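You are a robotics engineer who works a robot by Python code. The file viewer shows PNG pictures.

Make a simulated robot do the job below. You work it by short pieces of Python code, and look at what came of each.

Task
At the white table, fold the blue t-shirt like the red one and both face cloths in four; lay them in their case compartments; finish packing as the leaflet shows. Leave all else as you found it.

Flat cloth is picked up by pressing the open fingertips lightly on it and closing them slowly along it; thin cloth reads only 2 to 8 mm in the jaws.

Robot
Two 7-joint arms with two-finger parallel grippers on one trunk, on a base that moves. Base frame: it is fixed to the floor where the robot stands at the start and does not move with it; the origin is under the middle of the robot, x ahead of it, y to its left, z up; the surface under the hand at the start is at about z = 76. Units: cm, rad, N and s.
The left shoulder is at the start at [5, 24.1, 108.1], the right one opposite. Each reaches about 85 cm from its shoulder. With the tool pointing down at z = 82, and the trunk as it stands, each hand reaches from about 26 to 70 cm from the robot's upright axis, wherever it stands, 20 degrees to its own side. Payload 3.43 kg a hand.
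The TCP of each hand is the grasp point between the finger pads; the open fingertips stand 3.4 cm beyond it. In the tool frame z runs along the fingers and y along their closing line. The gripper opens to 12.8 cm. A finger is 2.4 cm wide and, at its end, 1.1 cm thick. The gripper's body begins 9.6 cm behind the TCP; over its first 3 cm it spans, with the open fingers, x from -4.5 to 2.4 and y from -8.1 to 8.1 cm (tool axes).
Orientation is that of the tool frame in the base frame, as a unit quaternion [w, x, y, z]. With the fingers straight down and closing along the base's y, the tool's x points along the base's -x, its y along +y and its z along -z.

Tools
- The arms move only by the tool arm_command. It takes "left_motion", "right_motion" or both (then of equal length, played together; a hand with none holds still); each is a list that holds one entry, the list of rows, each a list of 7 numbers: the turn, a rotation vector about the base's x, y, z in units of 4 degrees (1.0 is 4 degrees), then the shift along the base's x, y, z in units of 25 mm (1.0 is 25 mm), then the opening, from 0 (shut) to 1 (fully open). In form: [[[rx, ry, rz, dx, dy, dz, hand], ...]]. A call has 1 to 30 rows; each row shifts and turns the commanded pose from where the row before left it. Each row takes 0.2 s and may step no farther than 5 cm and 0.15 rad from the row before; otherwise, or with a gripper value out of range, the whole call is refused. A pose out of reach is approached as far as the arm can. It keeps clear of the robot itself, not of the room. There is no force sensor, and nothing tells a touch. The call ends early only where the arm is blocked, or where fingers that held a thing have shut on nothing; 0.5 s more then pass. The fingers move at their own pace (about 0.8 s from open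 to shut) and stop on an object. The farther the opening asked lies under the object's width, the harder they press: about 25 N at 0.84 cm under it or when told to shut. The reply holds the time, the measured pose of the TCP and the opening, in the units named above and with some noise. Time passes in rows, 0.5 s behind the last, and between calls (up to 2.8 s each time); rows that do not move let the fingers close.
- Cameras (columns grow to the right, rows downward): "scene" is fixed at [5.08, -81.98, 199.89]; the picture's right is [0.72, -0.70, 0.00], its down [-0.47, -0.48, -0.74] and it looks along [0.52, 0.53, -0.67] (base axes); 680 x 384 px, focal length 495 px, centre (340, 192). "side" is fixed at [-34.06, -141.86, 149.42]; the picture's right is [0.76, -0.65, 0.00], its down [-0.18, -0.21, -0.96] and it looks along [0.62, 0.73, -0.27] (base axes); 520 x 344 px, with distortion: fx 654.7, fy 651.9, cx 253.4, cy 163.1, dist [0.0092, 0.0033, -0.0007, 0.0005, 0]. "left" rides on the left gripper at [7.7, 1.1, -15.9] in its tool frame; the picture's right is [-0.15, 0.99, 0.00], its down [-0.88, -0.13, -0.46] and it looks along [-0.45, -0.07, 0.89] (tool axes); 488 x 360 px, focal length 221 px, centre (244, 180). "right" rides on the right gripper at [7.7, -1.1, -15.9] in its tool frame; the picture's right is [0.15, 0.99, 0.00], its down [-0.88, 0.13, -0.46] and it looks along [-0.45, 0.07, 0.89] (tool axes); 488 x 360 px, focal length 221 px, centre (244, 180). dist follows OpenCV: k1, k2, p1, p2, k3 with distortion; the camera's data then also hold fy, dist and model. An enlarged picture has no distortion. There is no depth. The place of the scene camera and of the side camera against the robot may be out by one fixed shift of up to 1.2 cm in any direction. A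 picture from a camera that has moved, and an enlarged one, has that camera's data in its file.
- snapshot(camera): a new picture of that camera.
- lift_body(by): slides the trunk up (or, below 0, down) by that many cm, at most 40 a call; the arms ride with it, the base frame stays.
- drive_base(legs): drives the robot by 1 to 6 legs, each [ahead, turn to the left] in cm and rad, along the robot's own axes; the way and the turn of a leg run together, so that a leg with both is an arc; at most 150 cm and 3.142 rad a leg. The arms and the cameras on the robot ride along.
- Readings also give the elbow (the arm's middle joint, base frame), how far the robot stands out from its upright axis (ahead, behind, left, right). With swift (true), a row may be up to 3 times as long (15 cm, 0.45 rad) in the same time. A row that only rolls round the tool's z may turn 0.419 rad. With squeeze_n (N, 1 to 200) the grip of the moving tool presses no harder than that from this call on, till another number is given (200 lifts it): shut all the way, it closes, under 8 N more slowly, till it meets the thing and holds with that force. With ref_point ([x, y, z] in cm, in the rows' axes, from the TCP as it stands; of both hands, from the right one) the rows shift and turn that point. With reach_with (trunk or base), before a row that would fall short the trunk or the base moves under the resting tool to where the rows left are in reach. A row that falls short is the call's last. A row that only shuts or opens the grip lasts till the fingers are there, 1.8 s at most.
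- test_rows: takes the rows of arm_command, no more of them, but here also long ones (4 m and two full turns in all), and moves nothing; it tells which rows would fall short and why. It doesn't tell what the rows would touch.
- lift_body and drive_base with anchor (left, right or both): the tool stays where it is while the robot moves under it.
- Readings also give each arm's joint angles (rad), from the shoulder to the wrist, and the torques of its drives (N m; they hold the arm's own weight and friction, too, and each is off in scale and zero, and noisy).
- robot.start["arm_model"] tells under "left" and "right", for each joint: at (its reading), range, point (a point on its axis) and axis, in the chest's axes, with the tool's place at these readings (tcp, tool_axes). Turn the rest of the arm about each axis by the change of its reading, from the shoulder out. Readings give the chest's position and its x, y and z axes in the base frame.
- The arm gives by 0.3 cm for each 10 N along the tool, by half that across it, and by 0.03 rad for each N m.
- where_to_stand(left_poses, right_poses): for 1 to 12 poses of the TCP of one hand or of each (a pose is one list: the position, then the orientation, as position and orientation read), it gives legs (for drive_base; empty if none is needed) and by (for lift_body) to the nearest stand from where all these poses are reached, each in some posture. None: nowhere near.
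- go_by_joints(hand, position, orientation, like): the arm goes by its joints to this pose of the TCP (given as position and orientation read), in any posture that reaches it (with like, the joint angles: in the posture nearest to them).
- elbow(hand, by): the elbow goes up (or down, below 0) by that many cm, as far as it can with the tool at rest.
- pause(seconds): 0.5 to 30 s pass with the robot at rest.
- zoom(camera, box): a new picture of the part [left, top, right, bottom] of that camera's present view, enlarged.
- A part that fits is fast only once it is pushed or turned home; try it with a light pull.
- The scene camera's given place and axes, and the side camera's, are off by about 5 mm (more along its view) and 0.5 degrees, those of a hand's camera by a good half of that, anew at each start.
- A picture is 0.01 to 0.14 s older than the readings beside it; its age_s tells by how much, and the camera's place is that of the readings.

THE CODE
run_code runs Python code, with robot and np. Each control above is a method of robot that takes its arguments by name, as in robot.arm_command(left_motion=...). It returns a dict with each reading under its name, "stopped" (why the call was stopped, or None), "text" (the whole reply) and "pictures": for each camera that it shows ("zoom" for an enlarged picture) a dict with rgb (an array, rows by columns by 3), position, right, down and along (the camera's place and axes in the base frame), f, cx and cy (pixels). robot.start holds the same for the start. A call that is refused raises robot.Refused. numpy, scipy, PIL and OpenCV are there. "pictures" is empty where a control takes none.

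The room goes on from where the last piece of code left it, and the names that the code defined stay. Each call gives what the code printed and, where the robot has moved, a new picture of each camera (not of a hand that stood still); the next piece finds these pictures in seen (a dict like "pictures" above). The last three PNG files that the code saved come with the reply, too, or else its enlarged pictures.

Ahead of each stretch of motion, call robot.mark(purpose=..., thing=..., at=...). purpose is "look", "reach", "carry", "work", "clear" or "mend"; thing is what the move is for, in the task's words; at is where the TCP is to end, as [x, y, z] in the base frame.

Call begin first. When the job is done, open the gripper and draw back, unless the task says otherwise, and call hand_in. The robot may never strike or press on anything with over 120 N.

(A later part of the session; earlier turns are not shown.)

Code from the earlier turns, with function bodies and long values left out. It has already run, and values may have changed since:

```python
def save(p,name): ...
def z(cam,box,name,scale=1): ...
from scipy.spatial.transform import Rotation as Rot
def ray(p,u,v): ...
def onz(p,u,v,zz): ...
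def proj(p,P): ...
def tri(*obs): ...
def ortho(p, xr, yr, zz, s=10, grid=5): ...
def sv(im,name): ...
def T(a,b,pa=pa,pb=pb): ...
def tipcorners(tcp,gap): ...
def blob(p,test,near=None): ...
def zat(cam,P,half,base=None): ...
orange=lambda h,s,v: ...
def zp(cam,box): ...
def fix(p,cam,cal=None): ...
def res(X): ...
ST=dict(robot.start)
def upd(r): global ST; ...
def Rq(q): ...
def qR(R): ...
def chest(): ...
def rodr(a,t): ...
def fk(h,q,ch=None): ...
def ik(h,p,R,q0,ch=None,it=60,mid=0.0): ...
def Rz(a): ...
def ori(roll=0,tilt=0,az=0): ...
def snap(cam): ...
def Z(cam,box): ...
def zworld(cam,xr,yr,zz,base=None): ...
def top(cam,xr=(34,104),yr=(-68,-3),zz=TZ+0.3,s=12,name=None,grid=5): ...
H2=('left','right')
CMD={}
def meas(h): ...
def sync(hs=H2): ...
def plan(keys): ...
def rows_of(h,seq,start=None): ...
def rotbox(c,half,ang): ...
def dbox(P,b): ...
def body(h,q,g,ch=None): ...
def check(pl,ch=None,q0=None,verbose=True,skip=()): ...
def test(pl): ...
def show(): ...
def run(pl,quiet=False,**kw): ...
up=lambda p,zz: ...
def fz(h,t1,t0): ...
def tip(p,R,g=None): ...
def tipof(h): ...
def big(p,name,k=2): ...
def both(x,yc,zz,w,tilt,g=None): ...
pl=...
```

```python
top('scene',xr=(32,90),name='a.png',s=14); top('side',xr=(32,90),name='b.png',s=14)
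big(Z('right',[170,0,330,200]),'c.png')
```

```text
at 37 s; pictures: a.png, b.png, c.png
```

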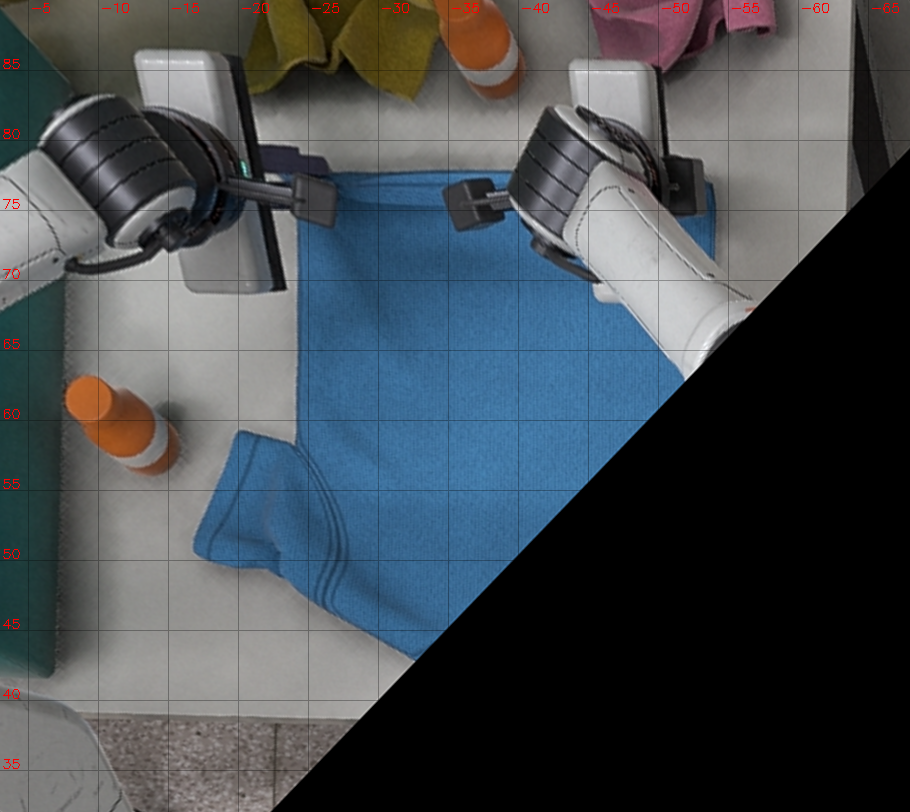

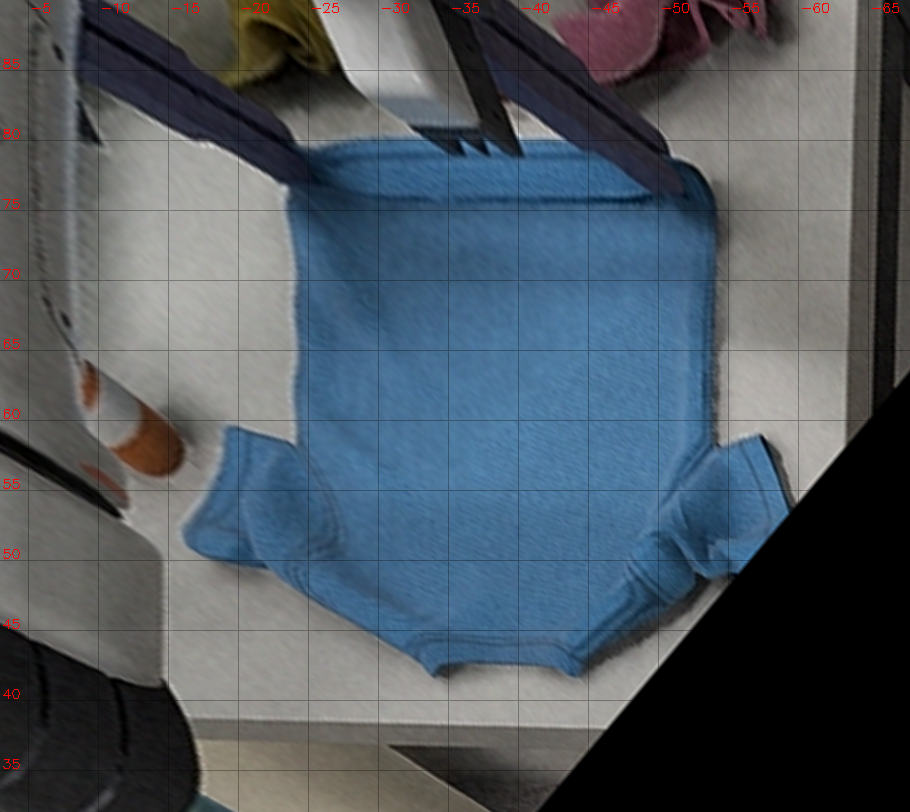

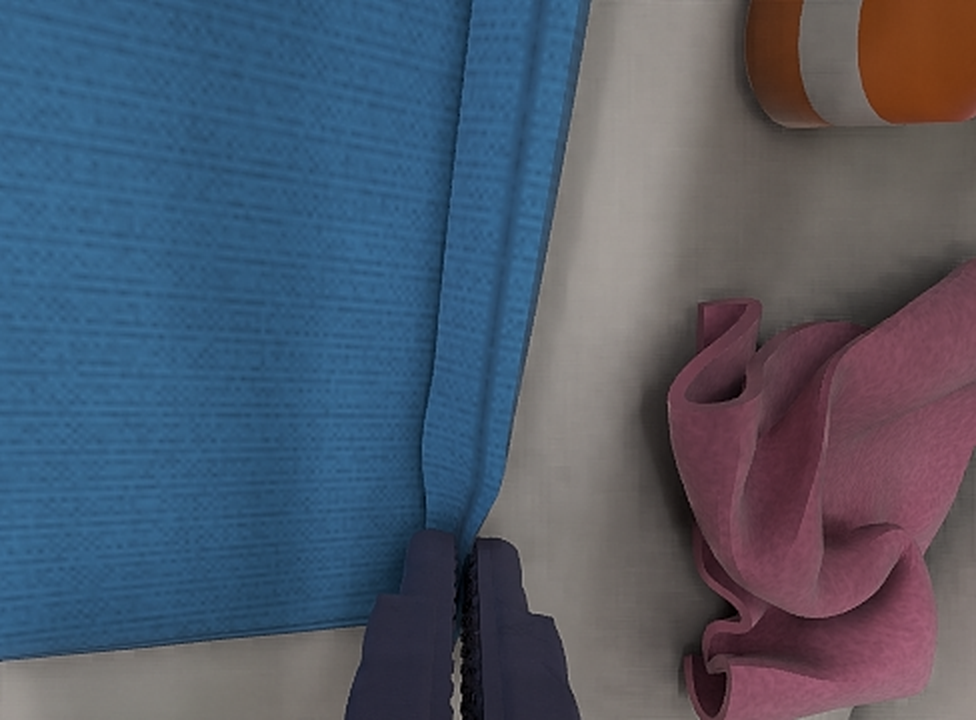

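```python
pl=plan([(3,both(76.3,-39.1,78.0,25.8,30,2.4)),(4,both(79.8,-39.1,78.1,25.8,30,2.4)),(3,both(80.0,-39.1,82.5,25.8,32,3.5))])
check(pl)
robot.mark(purpose='clear',thing='blue t-shirt hem',at=[78.5,-26.2,85.4])
run(pl)
big(Z('side',[170,230,420,344]),'a.png'); top('scene',xr=(32,90),name='b.png',s=14)
```

```text
left max step 2.0 cm 0.012 rad q [ 1.71  0.12 -2.05  0.81 -1.53  0.9  -0.81] elbow [ 41. -10. 111.]
right max step 2.0 cm 0.012 rad q [ 1.74  0.22 -2.1   0.9  -1.51  0.87 -0.8 ] elbow [ 40. -66. 112.]
near: {'arms': (4.8, 0, 'cam', 'cam'), ('left', 'lid'): (0.8, 9, 'wrist')}
left [ 78.5  -26.09  85.41] dev [0.03 0.07 0.03] rot dev 0.007 gap 3.49 elb [40.9, -10.5, 111.2] 
   q [1.702, 0.122, -2.032, 0.796, -1.538, 0.916, -0.819] tq [17.44, -0.2, 4.32, -2.7, -0.29, -0.46, -0.13]
right [ 77.93 -51.92  85.34] dev [ 0.    0.04 -0.04] rot dev 0.003 gap 3.46 elb [39.8, -65.7, 112.2] 
   q [1.738, 0.216, -2.091, 0.894, -1.52, 0.873, -0.799] tq [17.91, -0.06, 3.12, -2.97, -0.26, -0.28, -0.11]
t 39.3 chest [4.74, -36.22, 108.04]
at 39 s; pictures: scene, right, left, side, a.png, b.png
```

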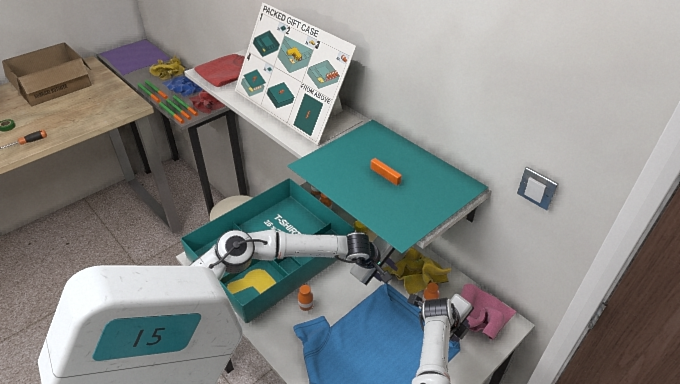

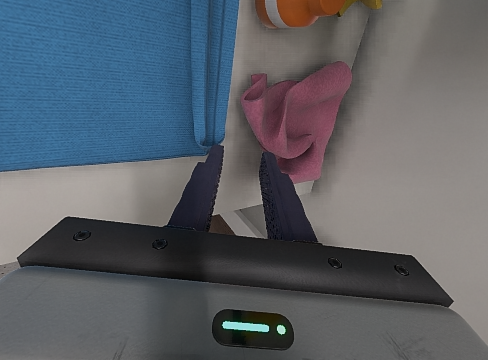

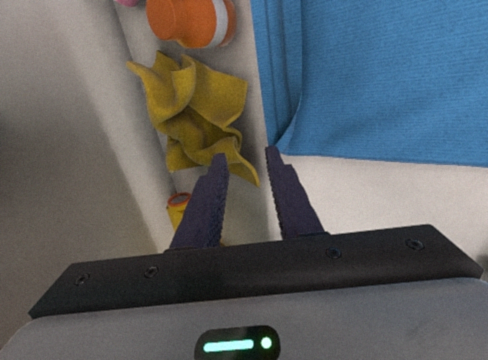

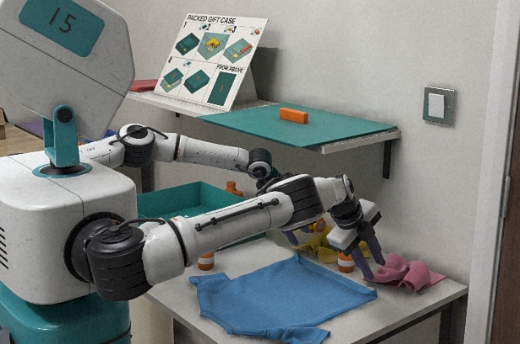

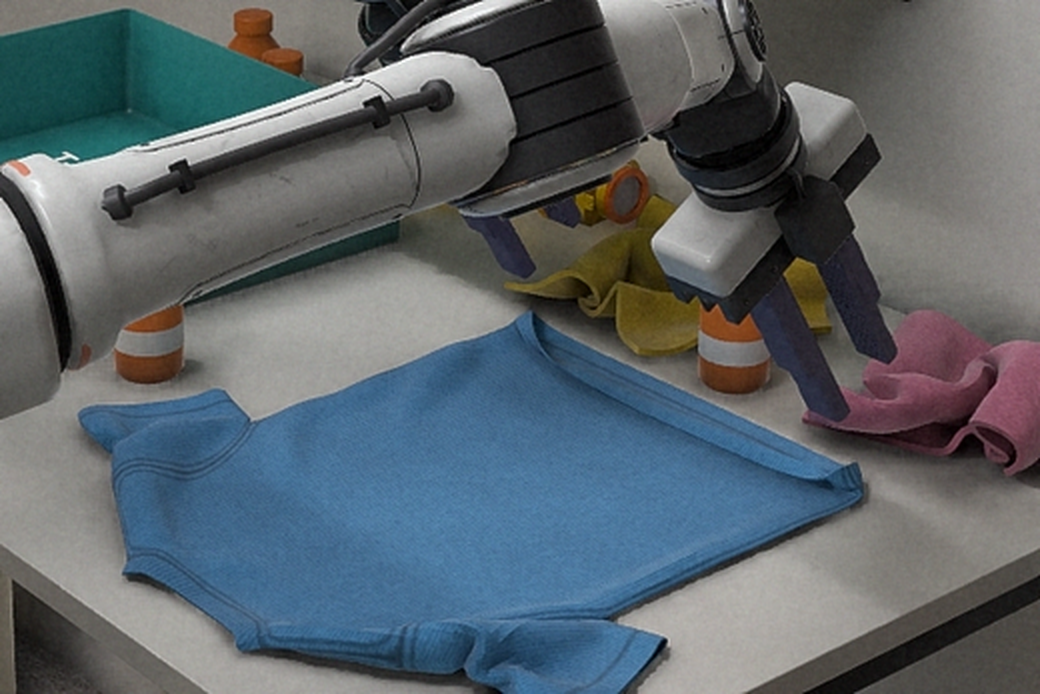

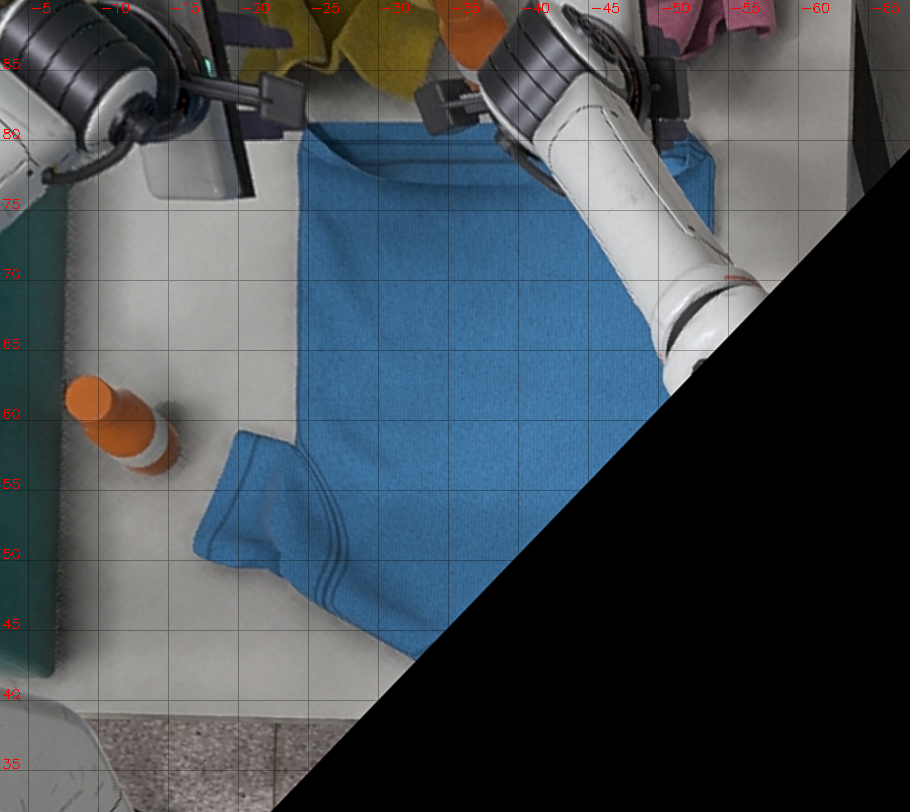

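```python
pA=big(Z('side',[285,245,385,305]),'a.png'); pB=big(Z('right',[150,0,290,170]),'b.png'); pC=big(Z('left',[210,0,350,170]),'c.png')
```

```text
at 39 s; pictures: a.png, b.png, c.png
```

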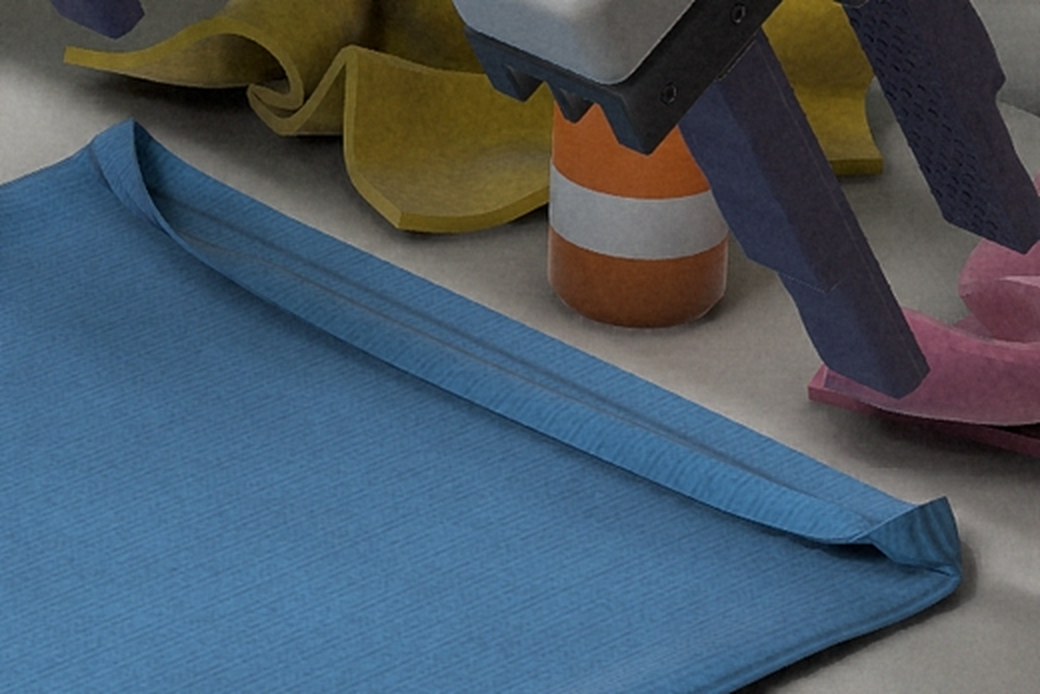

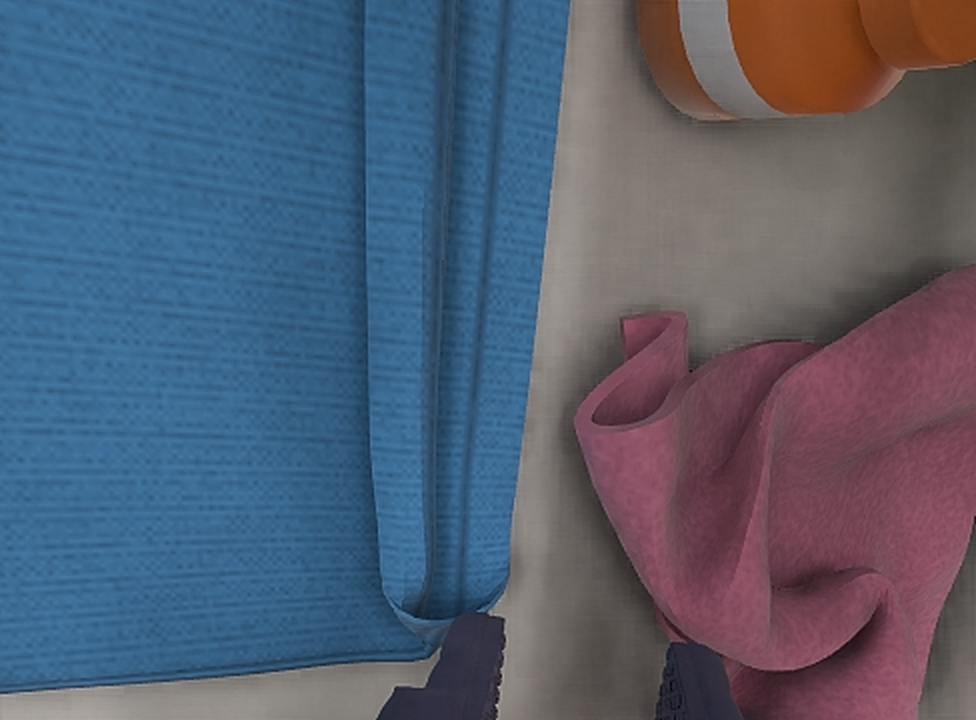

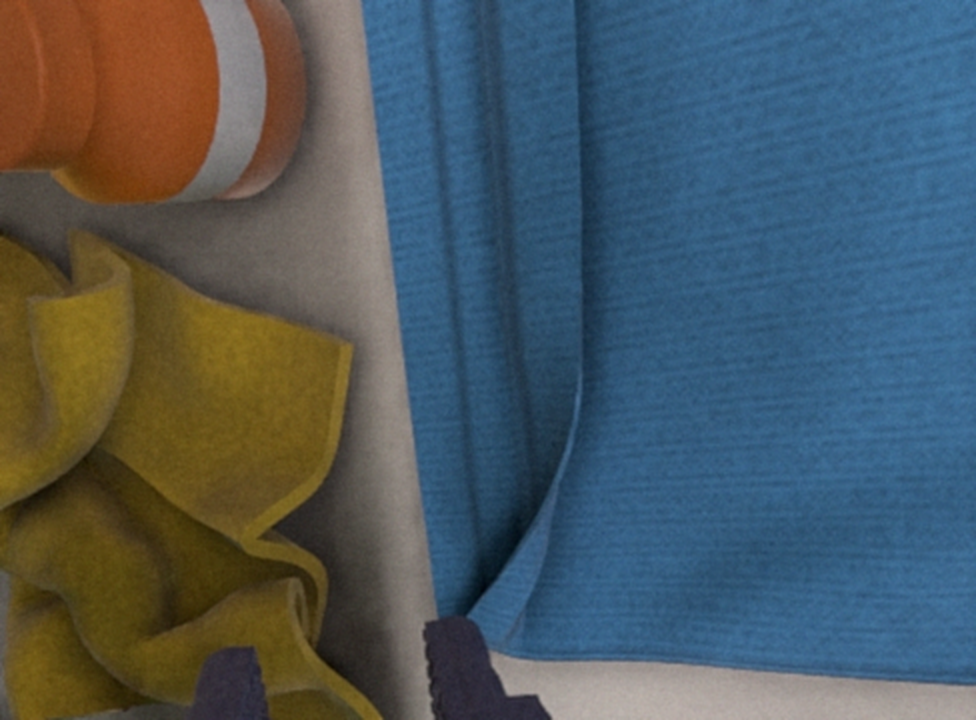

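```python
def Rx(a): return Rot.from_euler('x',a,degrees=True).as_matrix()
def Ry(a): return Rot.from_euler('y',a,degrees=True).as_matrix()
def of(yaw=0,tilt=0,lean=0):
    "camera forward/on top, fingers tilted toward yaw; lean>0: fingers toward +y"
    return Rx(lean)@Rz(yaw)@ori(0,tilt,0)
def lowz(R,g):
    c=np.array([[sx*1.2,sy*(g/2+e),0] for sx in(-1,1) for sy in(-1,1) for e in(0,1.1)])@R.T
    return c[:,2].min()
def low(x,y,zl,R,g,gc=None):
    "pose with the lowest fingertip corner at zl (fingers gc apart), commanded gap g"
    return tip([x,y,zl-lowz(R,g if gc is None else gc)],R,g)
LASTW={}
_check=check
def go(keys,purpose,thing,minclear=1.0,skip=(),dry=False,hand=None,**kw):
    pl=plan(keys)
    import io,contextlib
    buf=io.StringIO()
    with contextlib.redirect_stdout(buf): check(pl,skip=skip)
    txt=buf.getvalue(); print(txt,end='')
    w=eval(txt.split('near:')[1],{'np':np})
    bad=[(k,v) for k,v in w.items() if (k[1]=='IK' or v[0]<minclear)]
    for h in pl:
        rw=np.array(rows_of(h,pl[h]))
        if np.linalg.norm(rw[:,3:6],axis=1).max()*2.5>4.99 or np.radians(np.linalg.norm(rw[:,:3],axis=1).max()*4)>0.1495: bad.append((h,'step'))
    t=robot.test_rows(**{h+'_motion':[rows_of(h,s[:30])] for h,s in pl.items()})['text']
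    if 'every row is in reach' not in t: bad.append(t)
    if bad or dry: print('NOT RUN',bad); return False
    hh=hand or list(pl)[0]
    robot.mark(purpose=purpose,thing=thing,at=[round(float(v),1) for v in pl[hh][-1][0]])
    return run(pl,**kw)
Rw=ori(88.8,30,-1.2)
Lp=lambda x,y,zz,R,g: tip([x,y,zz],R,g)
keys=[(4,{'right':low(74.5,-46.5,79.0,Rw,1.5),'left':Lp(73,-24.5,83.5,ori(-78,30,-4),3.6)}),
      (2,{'right':low(74.3,-45.5,76.47,Rw,1.5),'left':Lp(68,-23.8,85,ori(-68,28,-6),3.6)}),
      (7,{'right':low(80.8,-45.5,76.47,Rw,1.5),'left':Lp(52,-21,88,ori(-32,22,-16),3.6)}),
      (3,{'right':low(79.5,-45,80.5,Rw,1.5),'left':Lp(45,-20.5,88,of(-20,20),3.6)})]
go(keys,'mend','turned-back hem of the blue t-shirt',hand='right')
big(Z('side',[170,230,420,344]),'a.png'); big(Z('right',[150,0,290,200]),'b.png')
```

```text
left max step 2.7 cm 0.094 rad q [ 2.24  0.89 -2.08  2.35 -1.57  1.14  1.08] elbow [ 27.  11. 120.]
right max step 2.7 cm 0.009 rad q [ 1.68  0.02 -2.06  0.69 -1.48  0.94 -0.81] elbow [ 40. -59. 110.]
near: {('left', 'lid'): (1.3, 0, 'wrist'), 'arms': (2.5, 2, 'cam', 'cam'), ('right', 'b2'): (4.0, 14, 'finger'), ('right', 'lid'): (4.0, 15, 'wrist')}
left [ 43.93 -20.04  91.23] dev [0.02 0.06 0.04] rot dev 0.004 gap 3.49 elb [27.1, 10.3, 121.1] 
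   q [2.276, 0.873, -2.124, 2.347, -1.564, 1.11, 1.087] tq [8.41, -3.4, 4.92, -2.2, -0.27, -0.24, -0.14]
right [ 77.88 -45.01  84.28] dev [ 0.08 -0.05 -0.09] rot dev 0.004 gap 1.46 elb [40.4, -59.5, 110.2] 
   q [1.667, 0.017, -2.04, 0.682, -1.499, 0.948, -0.815] tq [18.44, 0.35, 2.63, -2.69, -0.17, -0.21, -0.1]
t 43.0 chest [4.75, -36.22, 108.12]
at 43 s; pictures: scene, right, left, side, a.png, b.png
```

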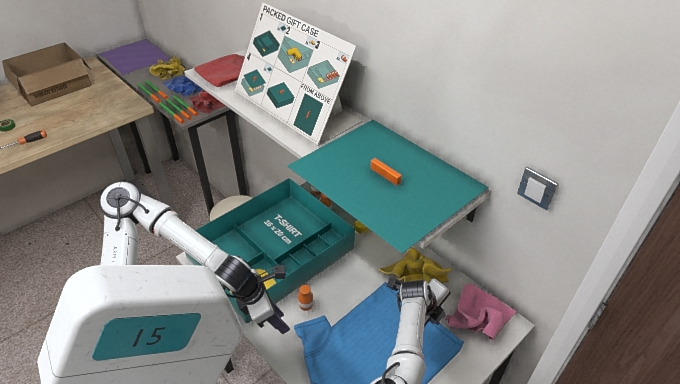

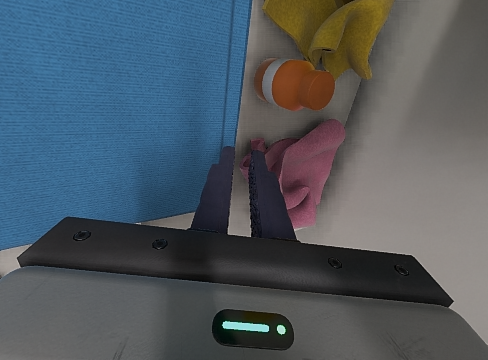

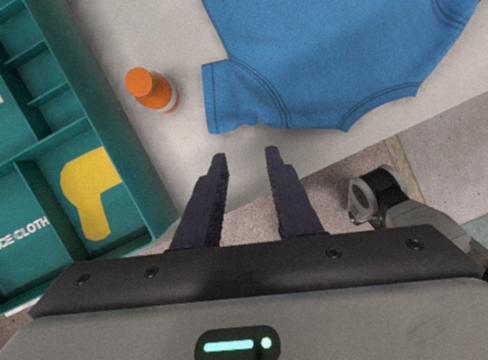

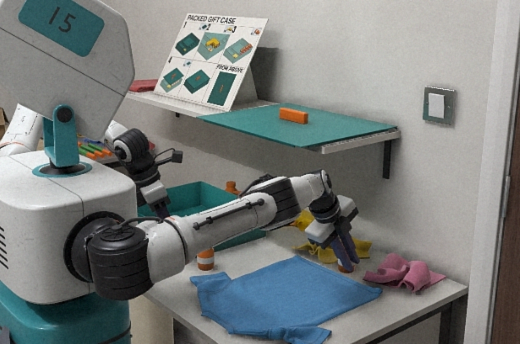

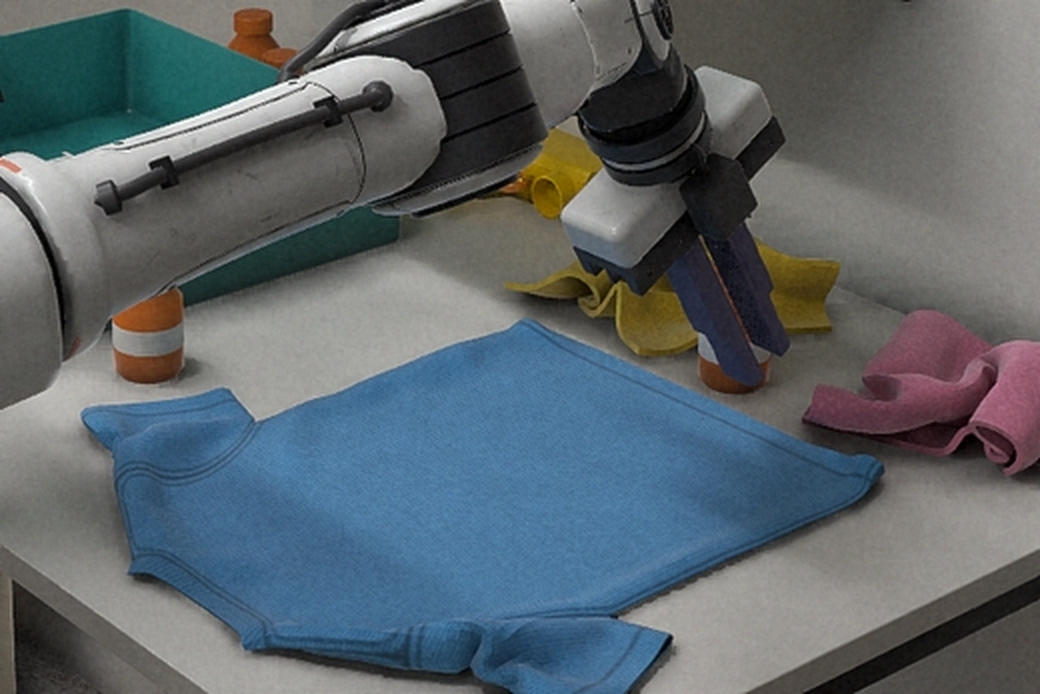

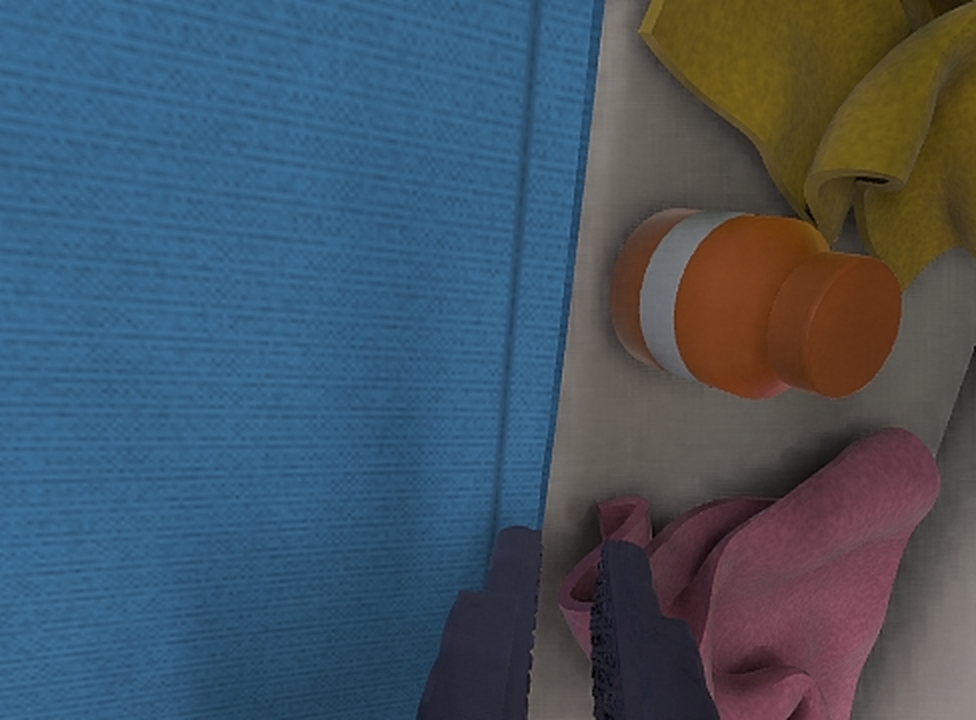

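```python
import copy
class Sim:
    def __enter__(s): s.ST=copy.deepcopy({k:v for k,v in ST.items() if k!='arm_model'}); s.CMD=dict(CMD); return s
    def __exit__(s,*a): ST.update(s.ST); CMD.update(s.CMD)
    def go(s,keys,**kw):
        pl=plan(keys); q=check(pl,**kw)
        for h in pl: CMD[h]=pl[h][-1]; ST[h+'_joint angles']=list(q[h])
    def drive(s,d,turn=0):
        c,C=chest(); v=C[:,0]*d; M=Rz(turn); ST['chest position']=list(c+v); ST['chest axes']=(M@C).T.tolist()
        for h in H2: CMD[h]=(c+v+M@(CMD[h][0]-c),M@CMD[h][1],CMD[h][2])
    def lift(s,d):
        c,C=chest(); v=np.array([0,0,d]); ST['chest position']=list(c+v)
        for h in H2: CMD[h]=(CMD[h][0]+v,CMD[h][1],CMD[h][2])
def foldkeys(near,far,sgn,yf,nb,fb,yaw,n=16,ntilt=20,ftilt=32,flean=30,nlean=0,zend=(77.6,77.4)):
    "nb, fb: (x,y) of the held points; sgn=+1: flap on the +y side"
    keys=[]
    for t in np.linspace(0,1,7)[1:]:
        a=np.pi*t; d={}
        for h,b,k,ze in((near,nb,0.72,zend[0]),(far,fb,1.0,zend[1])):
            r=abs(b[1]-yf); y=yf+sgn*(r*np.cos(a)+0.4*t); zz=76.8+(ze-76.8)*t+k*r*np.sin(a)
            if h==near: R=of(yaw*(1-2*t),ntilt,sgn*(-4+(nlean+4)*t))
            else: R=of(0,ftilt+6*np.sin(a),sgn*(-4+(flean+4)*t))
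            d[h]=tip([b[0],y,zz],R)
        keys.append((3,d))
    return keys
with Sim() as s:
    s.go([(12,{'right':tip([67.5,-28,82],of(0,32),3.6)})])
    s.drive(9.5)
    s.go([(5,{'right':low(77.5,-25.8,76,of(0,32,-4),3.6),'left':low(54,-20.1,76,of(-20,20,-4),3.6)})])
    s.go([(2,{'right':low(77.5,-27.4,76,of(0,32,-4),0.4),'left':low(53.5,-21.6,76,of(-20,20,-4),0.4)})])
    s.go(foldkeys('left','right',1,-31.1,(53.5,-21.6),(77.5,-27.6),-20))
```

```text
right max step 1.7 cm 0.129 rad q [ 1.82 -0.21 -2.09  1.07 -1.64  1.03  1.37] elbow [ 39. -53. 114.]
near: {('right', 'lid'): (3.1, 1, 'wrist'), ('right', 'b2'): (3.8, 0, 'finger'), 'arms': (3.6, 11, 'cam', 'wrist')}
left max step 2.3 cm 0.014 rad q [ 1.99  0.91 -2.3   2.37 -2.05  0.9   1.27] elbow [ 39.  11. 115.]
right max step 1.2 cm 0.014 rad q [ 1.65 -0.38 -2.15  0.79 -1.66  1.04  1.28] elbow [ 47. -48. 109.]
near: {('left', 'b1'): (1.6, 4, 'finger'), ('right', 'lid'): (3.7, 0, 'wrist'), 'arms': (2.3, 3, 'cam', 'wrist')}
left max step 0.8 cm 0.000 rad q [ 1.96  0.85 -2.28  2.38 -2.07  0.92  1.34] elbow [ 40.  10. 115.]
right max step 0.8 cm 0.000 rad q [ 1.68 -0.32 -2.16  0.88 -1.67  1.03  1.32] elbow [ 48. -49. 110.]
near: {('left', 'b1'): (3.0, 0, 'finger'), 'arms': (2.7, 0, 'cam', 'wrist')}
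left max step 1.7 cm 0.039 rad q [ 1.9  -0.09 -2.    1.83 -1.64  1.27  2.27] elbow [ 49. -17. 117.]
right max step 0.7 cm 0.037 rad q [ 1.75  0.27 -2.19  1.47 -2.01  0.41  1.78] elbow [ 49. -67. 112.]
near: {'arms': (1.2, 13, 'cam', 'wrist')}
at 43 s; pictures: none, as the robot has not moved
```

```python
if go([(12,{'right':tip([67.5,-28,82],of(0,32),3.6)})],'reach','left side of the blue t-shirt',quiet=True):
    robot.mark(purpose='reach',thing='left side of the blue t-shirt',at=[75.2,-27.9,84.9])
    r=upd(robot.drive_base(legs=[[9.5,0]])); print(r['stopped'],r['stands out']); sync(); show()
    top('left',xr=(38,70),yr=(-45,-8),name='a.png',s=22,grid=2); top('right',xr=(60,92),yr=(-45,-8),name='b.png',s=22,grid=2)
```

```text
right max step 1.7 cm 0.129 rad q [ 1.82 -0.21 -2.09  1.07 -1.64  1.03  1.37] elbow [ 39. -53. 114.]
near: {('right', 'lid'): (3.1, 1, 'wrist'), ('right', 'b2'): (3.8, 0, 'finger'), 'arms': (3.6, 11, 'cam', 'wrist')}
None [64.0, 28.0, 54.0, 30.0]
left [ 53.38 -20.15  91.19] dev [0. 0. 0.] rot dev 0.000 gap 3.49 elb [36.6, 10.2, 121.0] 
   q [2.274, 0.873, -2.122, 2.346, -1.56, 1.11, 1.084] tq [9.1, -2.56, 4.8, -1.94, -0.41, -0.34, -0.11]
right [ 75.18 -28.18  84.75] dev [0. 0. 0.] rot dev 0.000 gap 3.44 elb [48.4, -53.0, 114.0] 
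   q [1.801, -0.199, -2.072, 1.072, -1.669, 1.038, 1.365] tq [16.12, 2.57, 2.98, -2.61, -0.55, -0.06, -0.09]
t 47.2 chest [14.19, -36.33, 108.09]
at 47 s; pictures: scene, right, left, side, a.png, b.png
```

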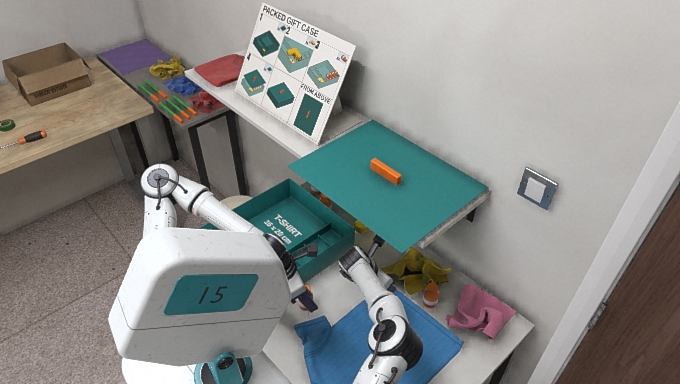

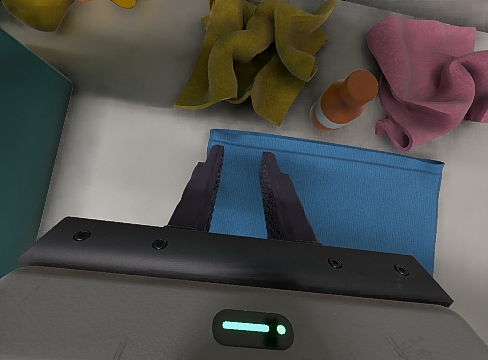

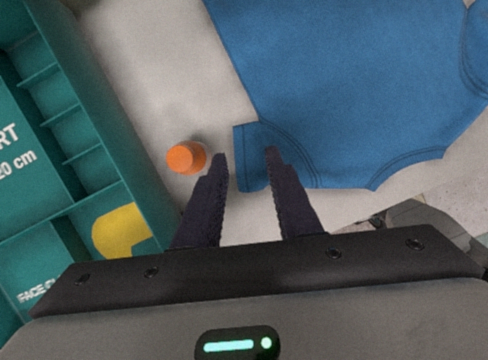

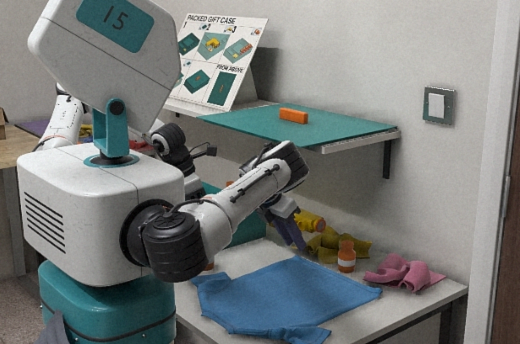

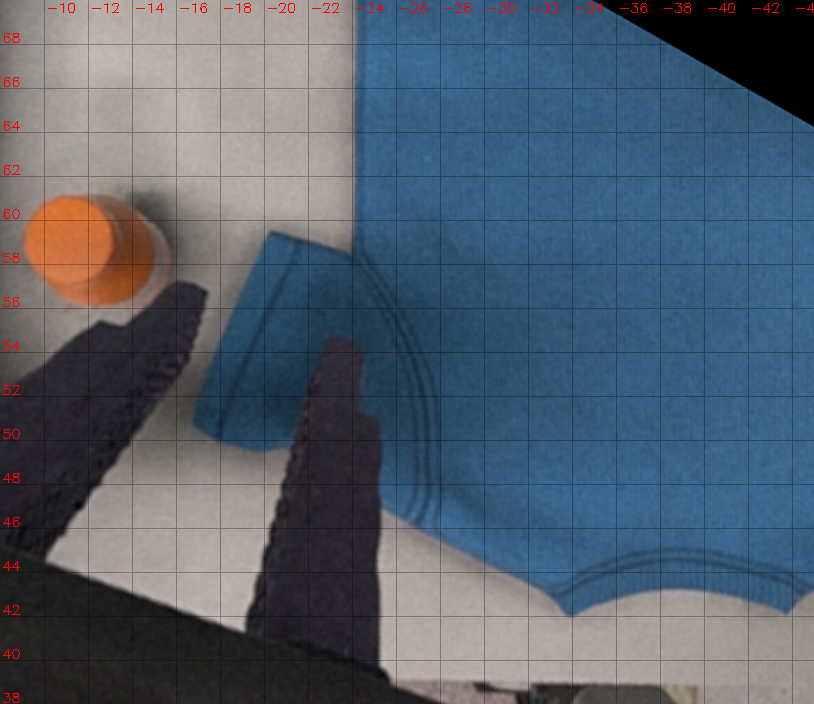

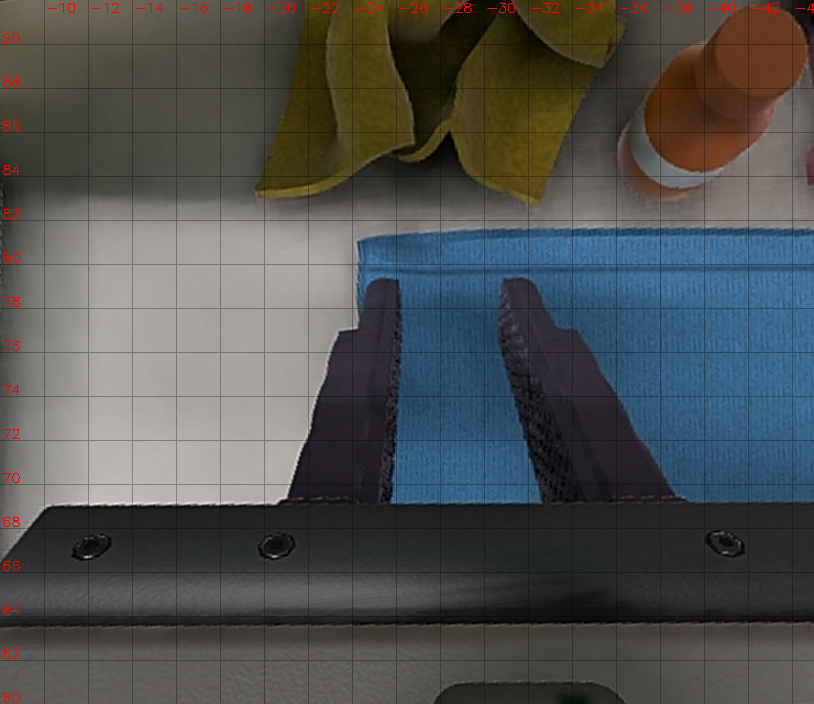

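```python
def pinchposes(e,n,R,g0,ztop,press=0.25,out=0.2,gend=0.4):
    """e: edge point (x,y); n: inward unit normal; inner fingertip presses on cloth top ztop"""
    n=np.array([n[0],n[1],0.]); n/=np.linalg.norm(n)
    yv=R[:,1]*np.sign(R[:,1]@n)                 # closing axis toward the inner finger
    xs=-np.sign(R[2,0]) if abs(R[2,0])>0.15 else 0
    off=xs*1.0*R[:,0]                           # contact point from tip centre
    c=np.array([e[0],e[1],0.])+n*(g0/2-out)-off
    zl=min((sx*1.2*R[:,0]+(g0/2+k)*yv)[2] for sx in(-1,1) for k in(0,1.1))
    c[2]=ztop-press-zl
    c2=c+yv*(g0-gend)/2
    return tip(c,R,g0+0.1),tip(c2,R,0),(c2+off)
def above(pose,dz,g=None): return (pose[0]+np.array([0,0,dz]),pose[1],pose[2] if g is None else g)
RLs=of(-22,24,-4); RRs=of(0,32,-4)
l0,l1,Bl=pinchposes((54.3,-18.2),(-0.375,-0.927),RLs,3.8,76.22)
r0,r1,Br=pinchposes((77.5,-24.2),(0,-1),RRs,3.8,76.22)
print(Bl,Br)
if go([(4,{'left':above(l0,3),'right':above(r0,2)}),(3,{'left':l0,'right':r0})],'reach','left sleeve and side of the blue t-shirt'):
    big(Z('left',[150,70,340,220]),'a.png');big(Z('right',[150,70,340,220]),'b.png')
```

```text
[ 53.02565413 -21.34830923  76.04298817] [ 77.5        -27.59585889  76.06177439]
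left max step 2.7 cm 0.030 rad q [ 1.95  0.96 -2.31  2.39 -2.19  0.88  1.28] elbow [ 38.  12. 114.]
right max step 1.4 cm 0.017 rad q [ 1.59 -0.38 -2.08  0.72 -1.73  1.07  1.23] elbow [ 47. -48. 108.]
near: {('left', 'b1'): (1.1, 5, 'finger'), ('right', 'lid'): (3.5, 0, 'wrist'), 'arms': (3.4, 0, 'cam', 'wrist')}
NOT RUN ["right hand would fall short: row 4, 5, 6, 7 (row 4: the arm would meet the robot's body; short by 0.3 cm and 0.0 rad; no clear posture reaches the last pose from here; it does with the base 30.0 cm ahead and 0.0 to the left; it does with the tool turned by [0.227, 0.017, 0.14] rad about the base axes; with reach_with the robot looks for a place from which the rows are in reach)"]
at 47 s; pictures: scene, side
```

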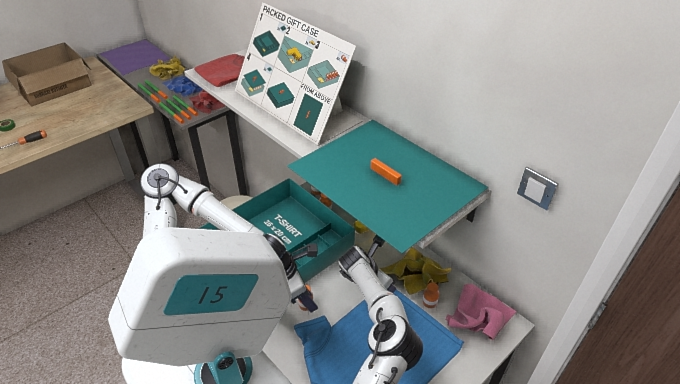

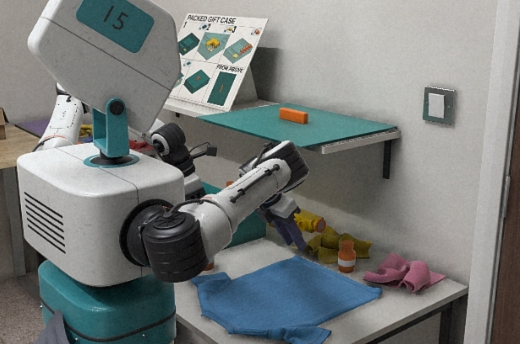

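```python
def testkeys(keys):
    pl=plan(keys); return robot.test_rows(**{h+'_motion':[rows_of(h,s[:30])] for h,s in pl.items()})['text']
RLs=of(-22,24,-4)
l0,l1,Bl=pinchposes((53.8,-18.0),(-0.375,-0.927),RLs,3.8,76.22)
for yw in (12,16,20):
    RRs=Rz(yw)@of(0,32,-4)
    r0,r1,Br=pinchposes((77.0,-24.2),(np.sin(np.radians(yw)),-np.cos(np.radians(yw))),RRs,3.9,76.22)
    k=[(4,{'left':above(l0,3),'right':above(r0,2)}),(3,{'left':l0,'right':r0})]
    print(yw,Br,testkeys(k)[:160]); check(plan(k))
```

```text
12 [ 77.72680461 -27.61934685  76.06177439] every row is in reach
left max step 2.8 cm 0.030 rad q [ 1.96  0.97 -2.32  2.41 -2.2   0.89  1.29] elbow [ 38.  12. 114.]
right max step 1.4 cm 0.055 rad q [ 1.66 -0.28 -2.12  0.9  -1.7   0.93  1.11] elbow [ 48. -51. 110.]
near: {('left', 'b1'): (1.4, 3, 'finger'), ('right', 'lid'): (3.6, 0, 'wrist'), 'arms': (4.0, 0, 'cam', 'wrist')}
16 [ 77.96355573 -27.56031816  76.06177439] every row is in reach
left max step 2.8 cm 0.030 rad q [ 1.96  0.97 -2.32  2.41 -2.2   0.89  1.29] elbow [ 38.  12. 114.]
right max step 1.4 cm 0.071 rad q [ 1.66 -0.25 -2.11  0.93 -1.7   0.89  1.05] elbow [ 49. -52. 110.]
near: {('left', 'b1'): (1.4, 3, 'finger'), ('right', 'lid'): (3.6, 0, 'wrist'), 'arms': (4.1, 0, 'cam', 'wrist')}
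20 [ 78.1956125  -27.48491835  76.06177439] every row is in reach
left max step 2.8 cm 0.030 rad q [ 1.96  0.97 -2.32  2.41 -2.2   0.89  1.29] elbow [ 38.  12. 114.]
right max step 1.4 cm 0.088 rad q [ 1.66 -0.22 -2.1   0.95 -1.7   0.86  0.97] elbow [ 49. -52. 110.]
near: {('left', 'b1'): (1.4, 3, 'finger'), ('right', 'lid'): (3.6, 0, 'wrist'), 'arms': (4.3, 0, 'cam', 'wrist')}
at 47 s; pictures: scene, side
```

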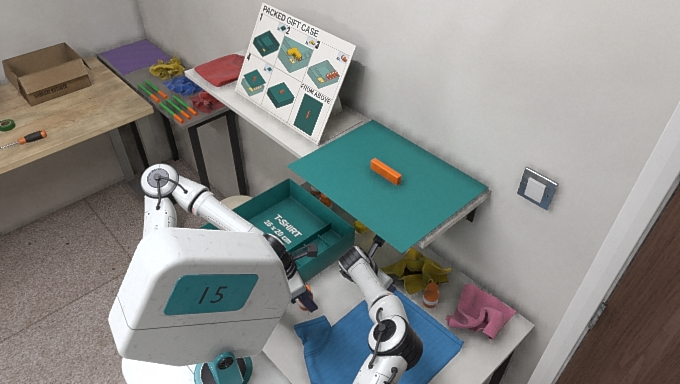

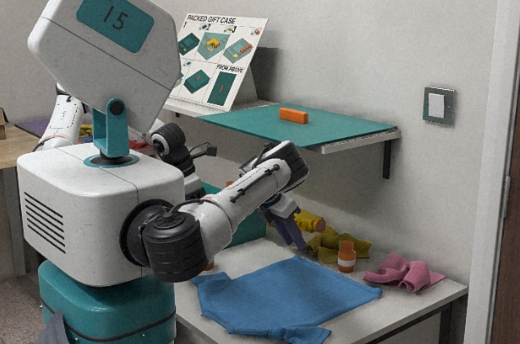

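```python
yw=12.5; RRs=Rz(yw)@of(0,32,-4)
r0,r1,Br=pinchposes((77.0,-24.2),(np.sin(np.radians(yw)),-np.cos(np.radians(yw))),RRs,3.9,76.22)
if go([(4,{'left':above(l0,3),'right':above(r0,2)}),(3,{'left':l0,'right':r0})],'reach','left sleeve and side of the blue t-shirt'):
    big(Z('left',[150,70,340,220]),'a.png');big(Z('right',[150,70,340,220]),'b.png')
```

```text
left max step 2.8 cm 0.030 rad q [ 1.96  0.97 -2.32  2.41 -2.2   0.89  1.29] elbow [ 38.  12. 114.]
right max step 1.4 cm 0.057 rad q [ 1.66 -0.27 -2.11  0.9  -1.7   0.93  1.11] elbow [ 48. -51. 110.]
near: {('left', 'b1'): (1.4, 3, 'finger'), ('right', 'lid'): (3.6, 0, 'wrist'), 'arms': (4.0, 0, 'cam', 'wrist')}
left [ 52.79 -19.23  79.77] dev [ 0.06 -0.07  0.34] rot dev 0.010 gap 3.78 elb [37.0, 13.2, 111.3] 
   q [1.817, 1.028, -2.157, 2.417, -2.201, 0.977, 1.227] tq [4.98, -2.54, 2.28, 0.89, 0.19, -0.13, 0.01]
right [ 76.39 -25.86  79.64] dev [-0.01  0.02  0.3 ] rot dev 0.010 gap 3.94 elb [48.6, -51.3, 109.0] 
   q [1.632, -0.257, -2.056, 0.911, -1.773, 0.956, 1.112] tq [13.61, 1.69, 1.86, -1.88, -0.25, 0.02, -0.11]
t 49.0 chest [14.14, -36.35, 108.16]
at 49 s; pictures: scene, right, left, side, a.png, b.png
```

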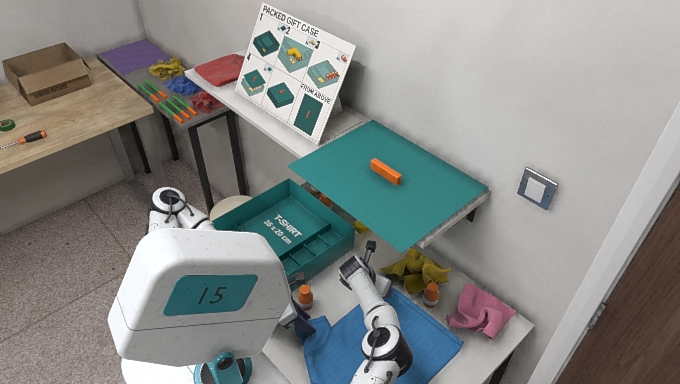

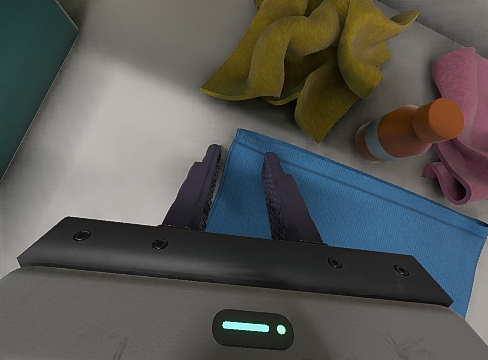

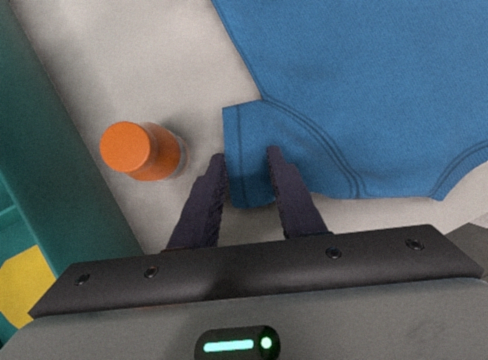

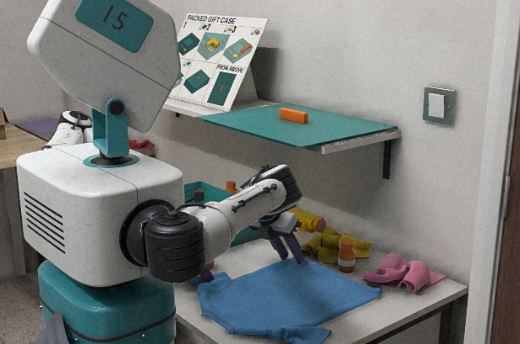

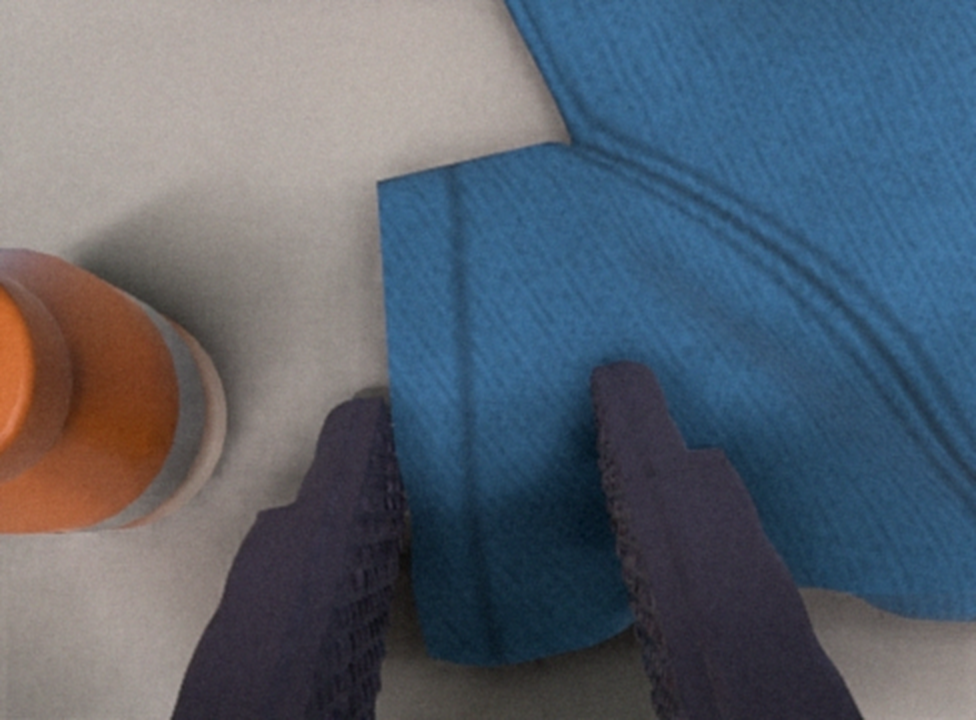

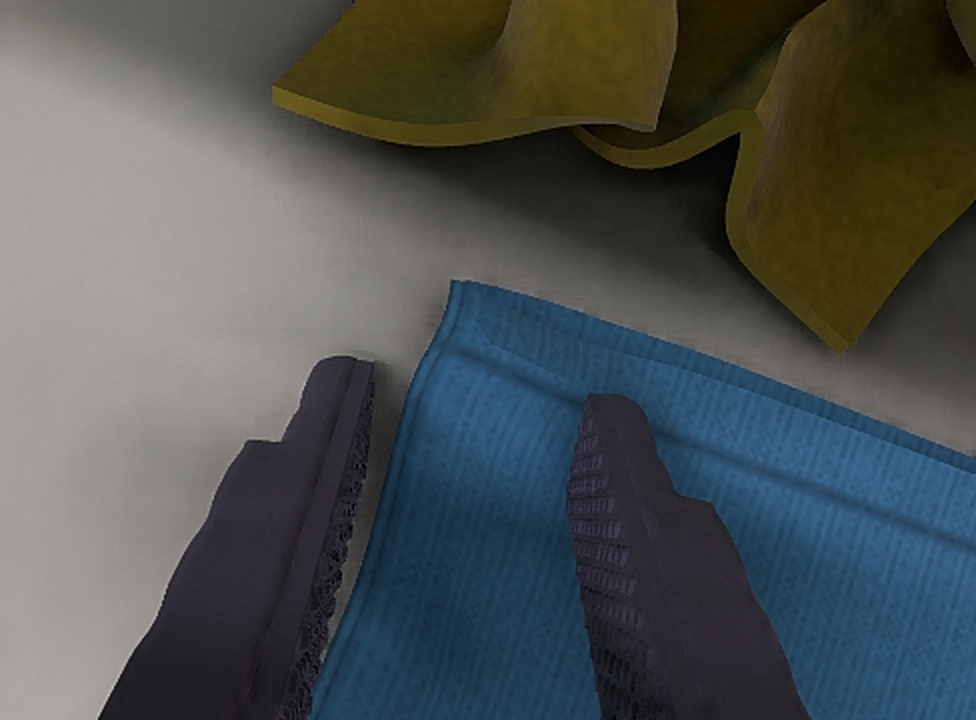

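```python
go([(9,{'left':l1,'right':r1}),(1,{'left':l1,'right':r1})],'work','pinch left sleeve and side of the blue t-shirt')
big(Z('left',[150,70,340,220]),'a.png');big(Z('right',[150,70,340,220]),'b.png');big(Z('side',[180,235,340,330]),'c.png')
```

```text
left max step 0.3 cm 0.000 rad q [ 1.79  0.97 -2.14  2.43 -2.22  1.    1.29] elbow [ 38.  12. 111.]
right max step 0.4 cm 0.000 rad q [ 1.64 -0.21 -2.06  0.96 -1.77  0.95  1.1 ] elbow [ 49. -53. 109.]
near: {('left', 'b1'): (1.9, 0, 'finger')}
left [ 52.18 -20.71  79.72] dev [0.09 0.02 0.19] rot dev 0.008 gap 0.34 elb [38.3, 12.3, 111.2] 
   q [1.789, 0.977, -2.129, 2.431, -2.222, 1.004, 1.292] tq [7.19, -1.45, 3.34, 1.1, 0.0, -0.16, -0.11]
right [ 76.78 -27.56  79.64] dev [0.01 0.03 0.17] rot dev 0.008 gap 0.34 elb [49.0, -52.9, 109.5] 
   q [1.646, -0.202, -2.058, 0.967, -1.778, 0.944, 1.108] tq [13.98, 1.71, 2.45, -1.36, -0.15, 0.07, -0.08]
t 52.4 chest [14.16, -36.35, 108.13]
at 53 s; pictures: scene, right, left, side, a.png, b.png, c.png
```

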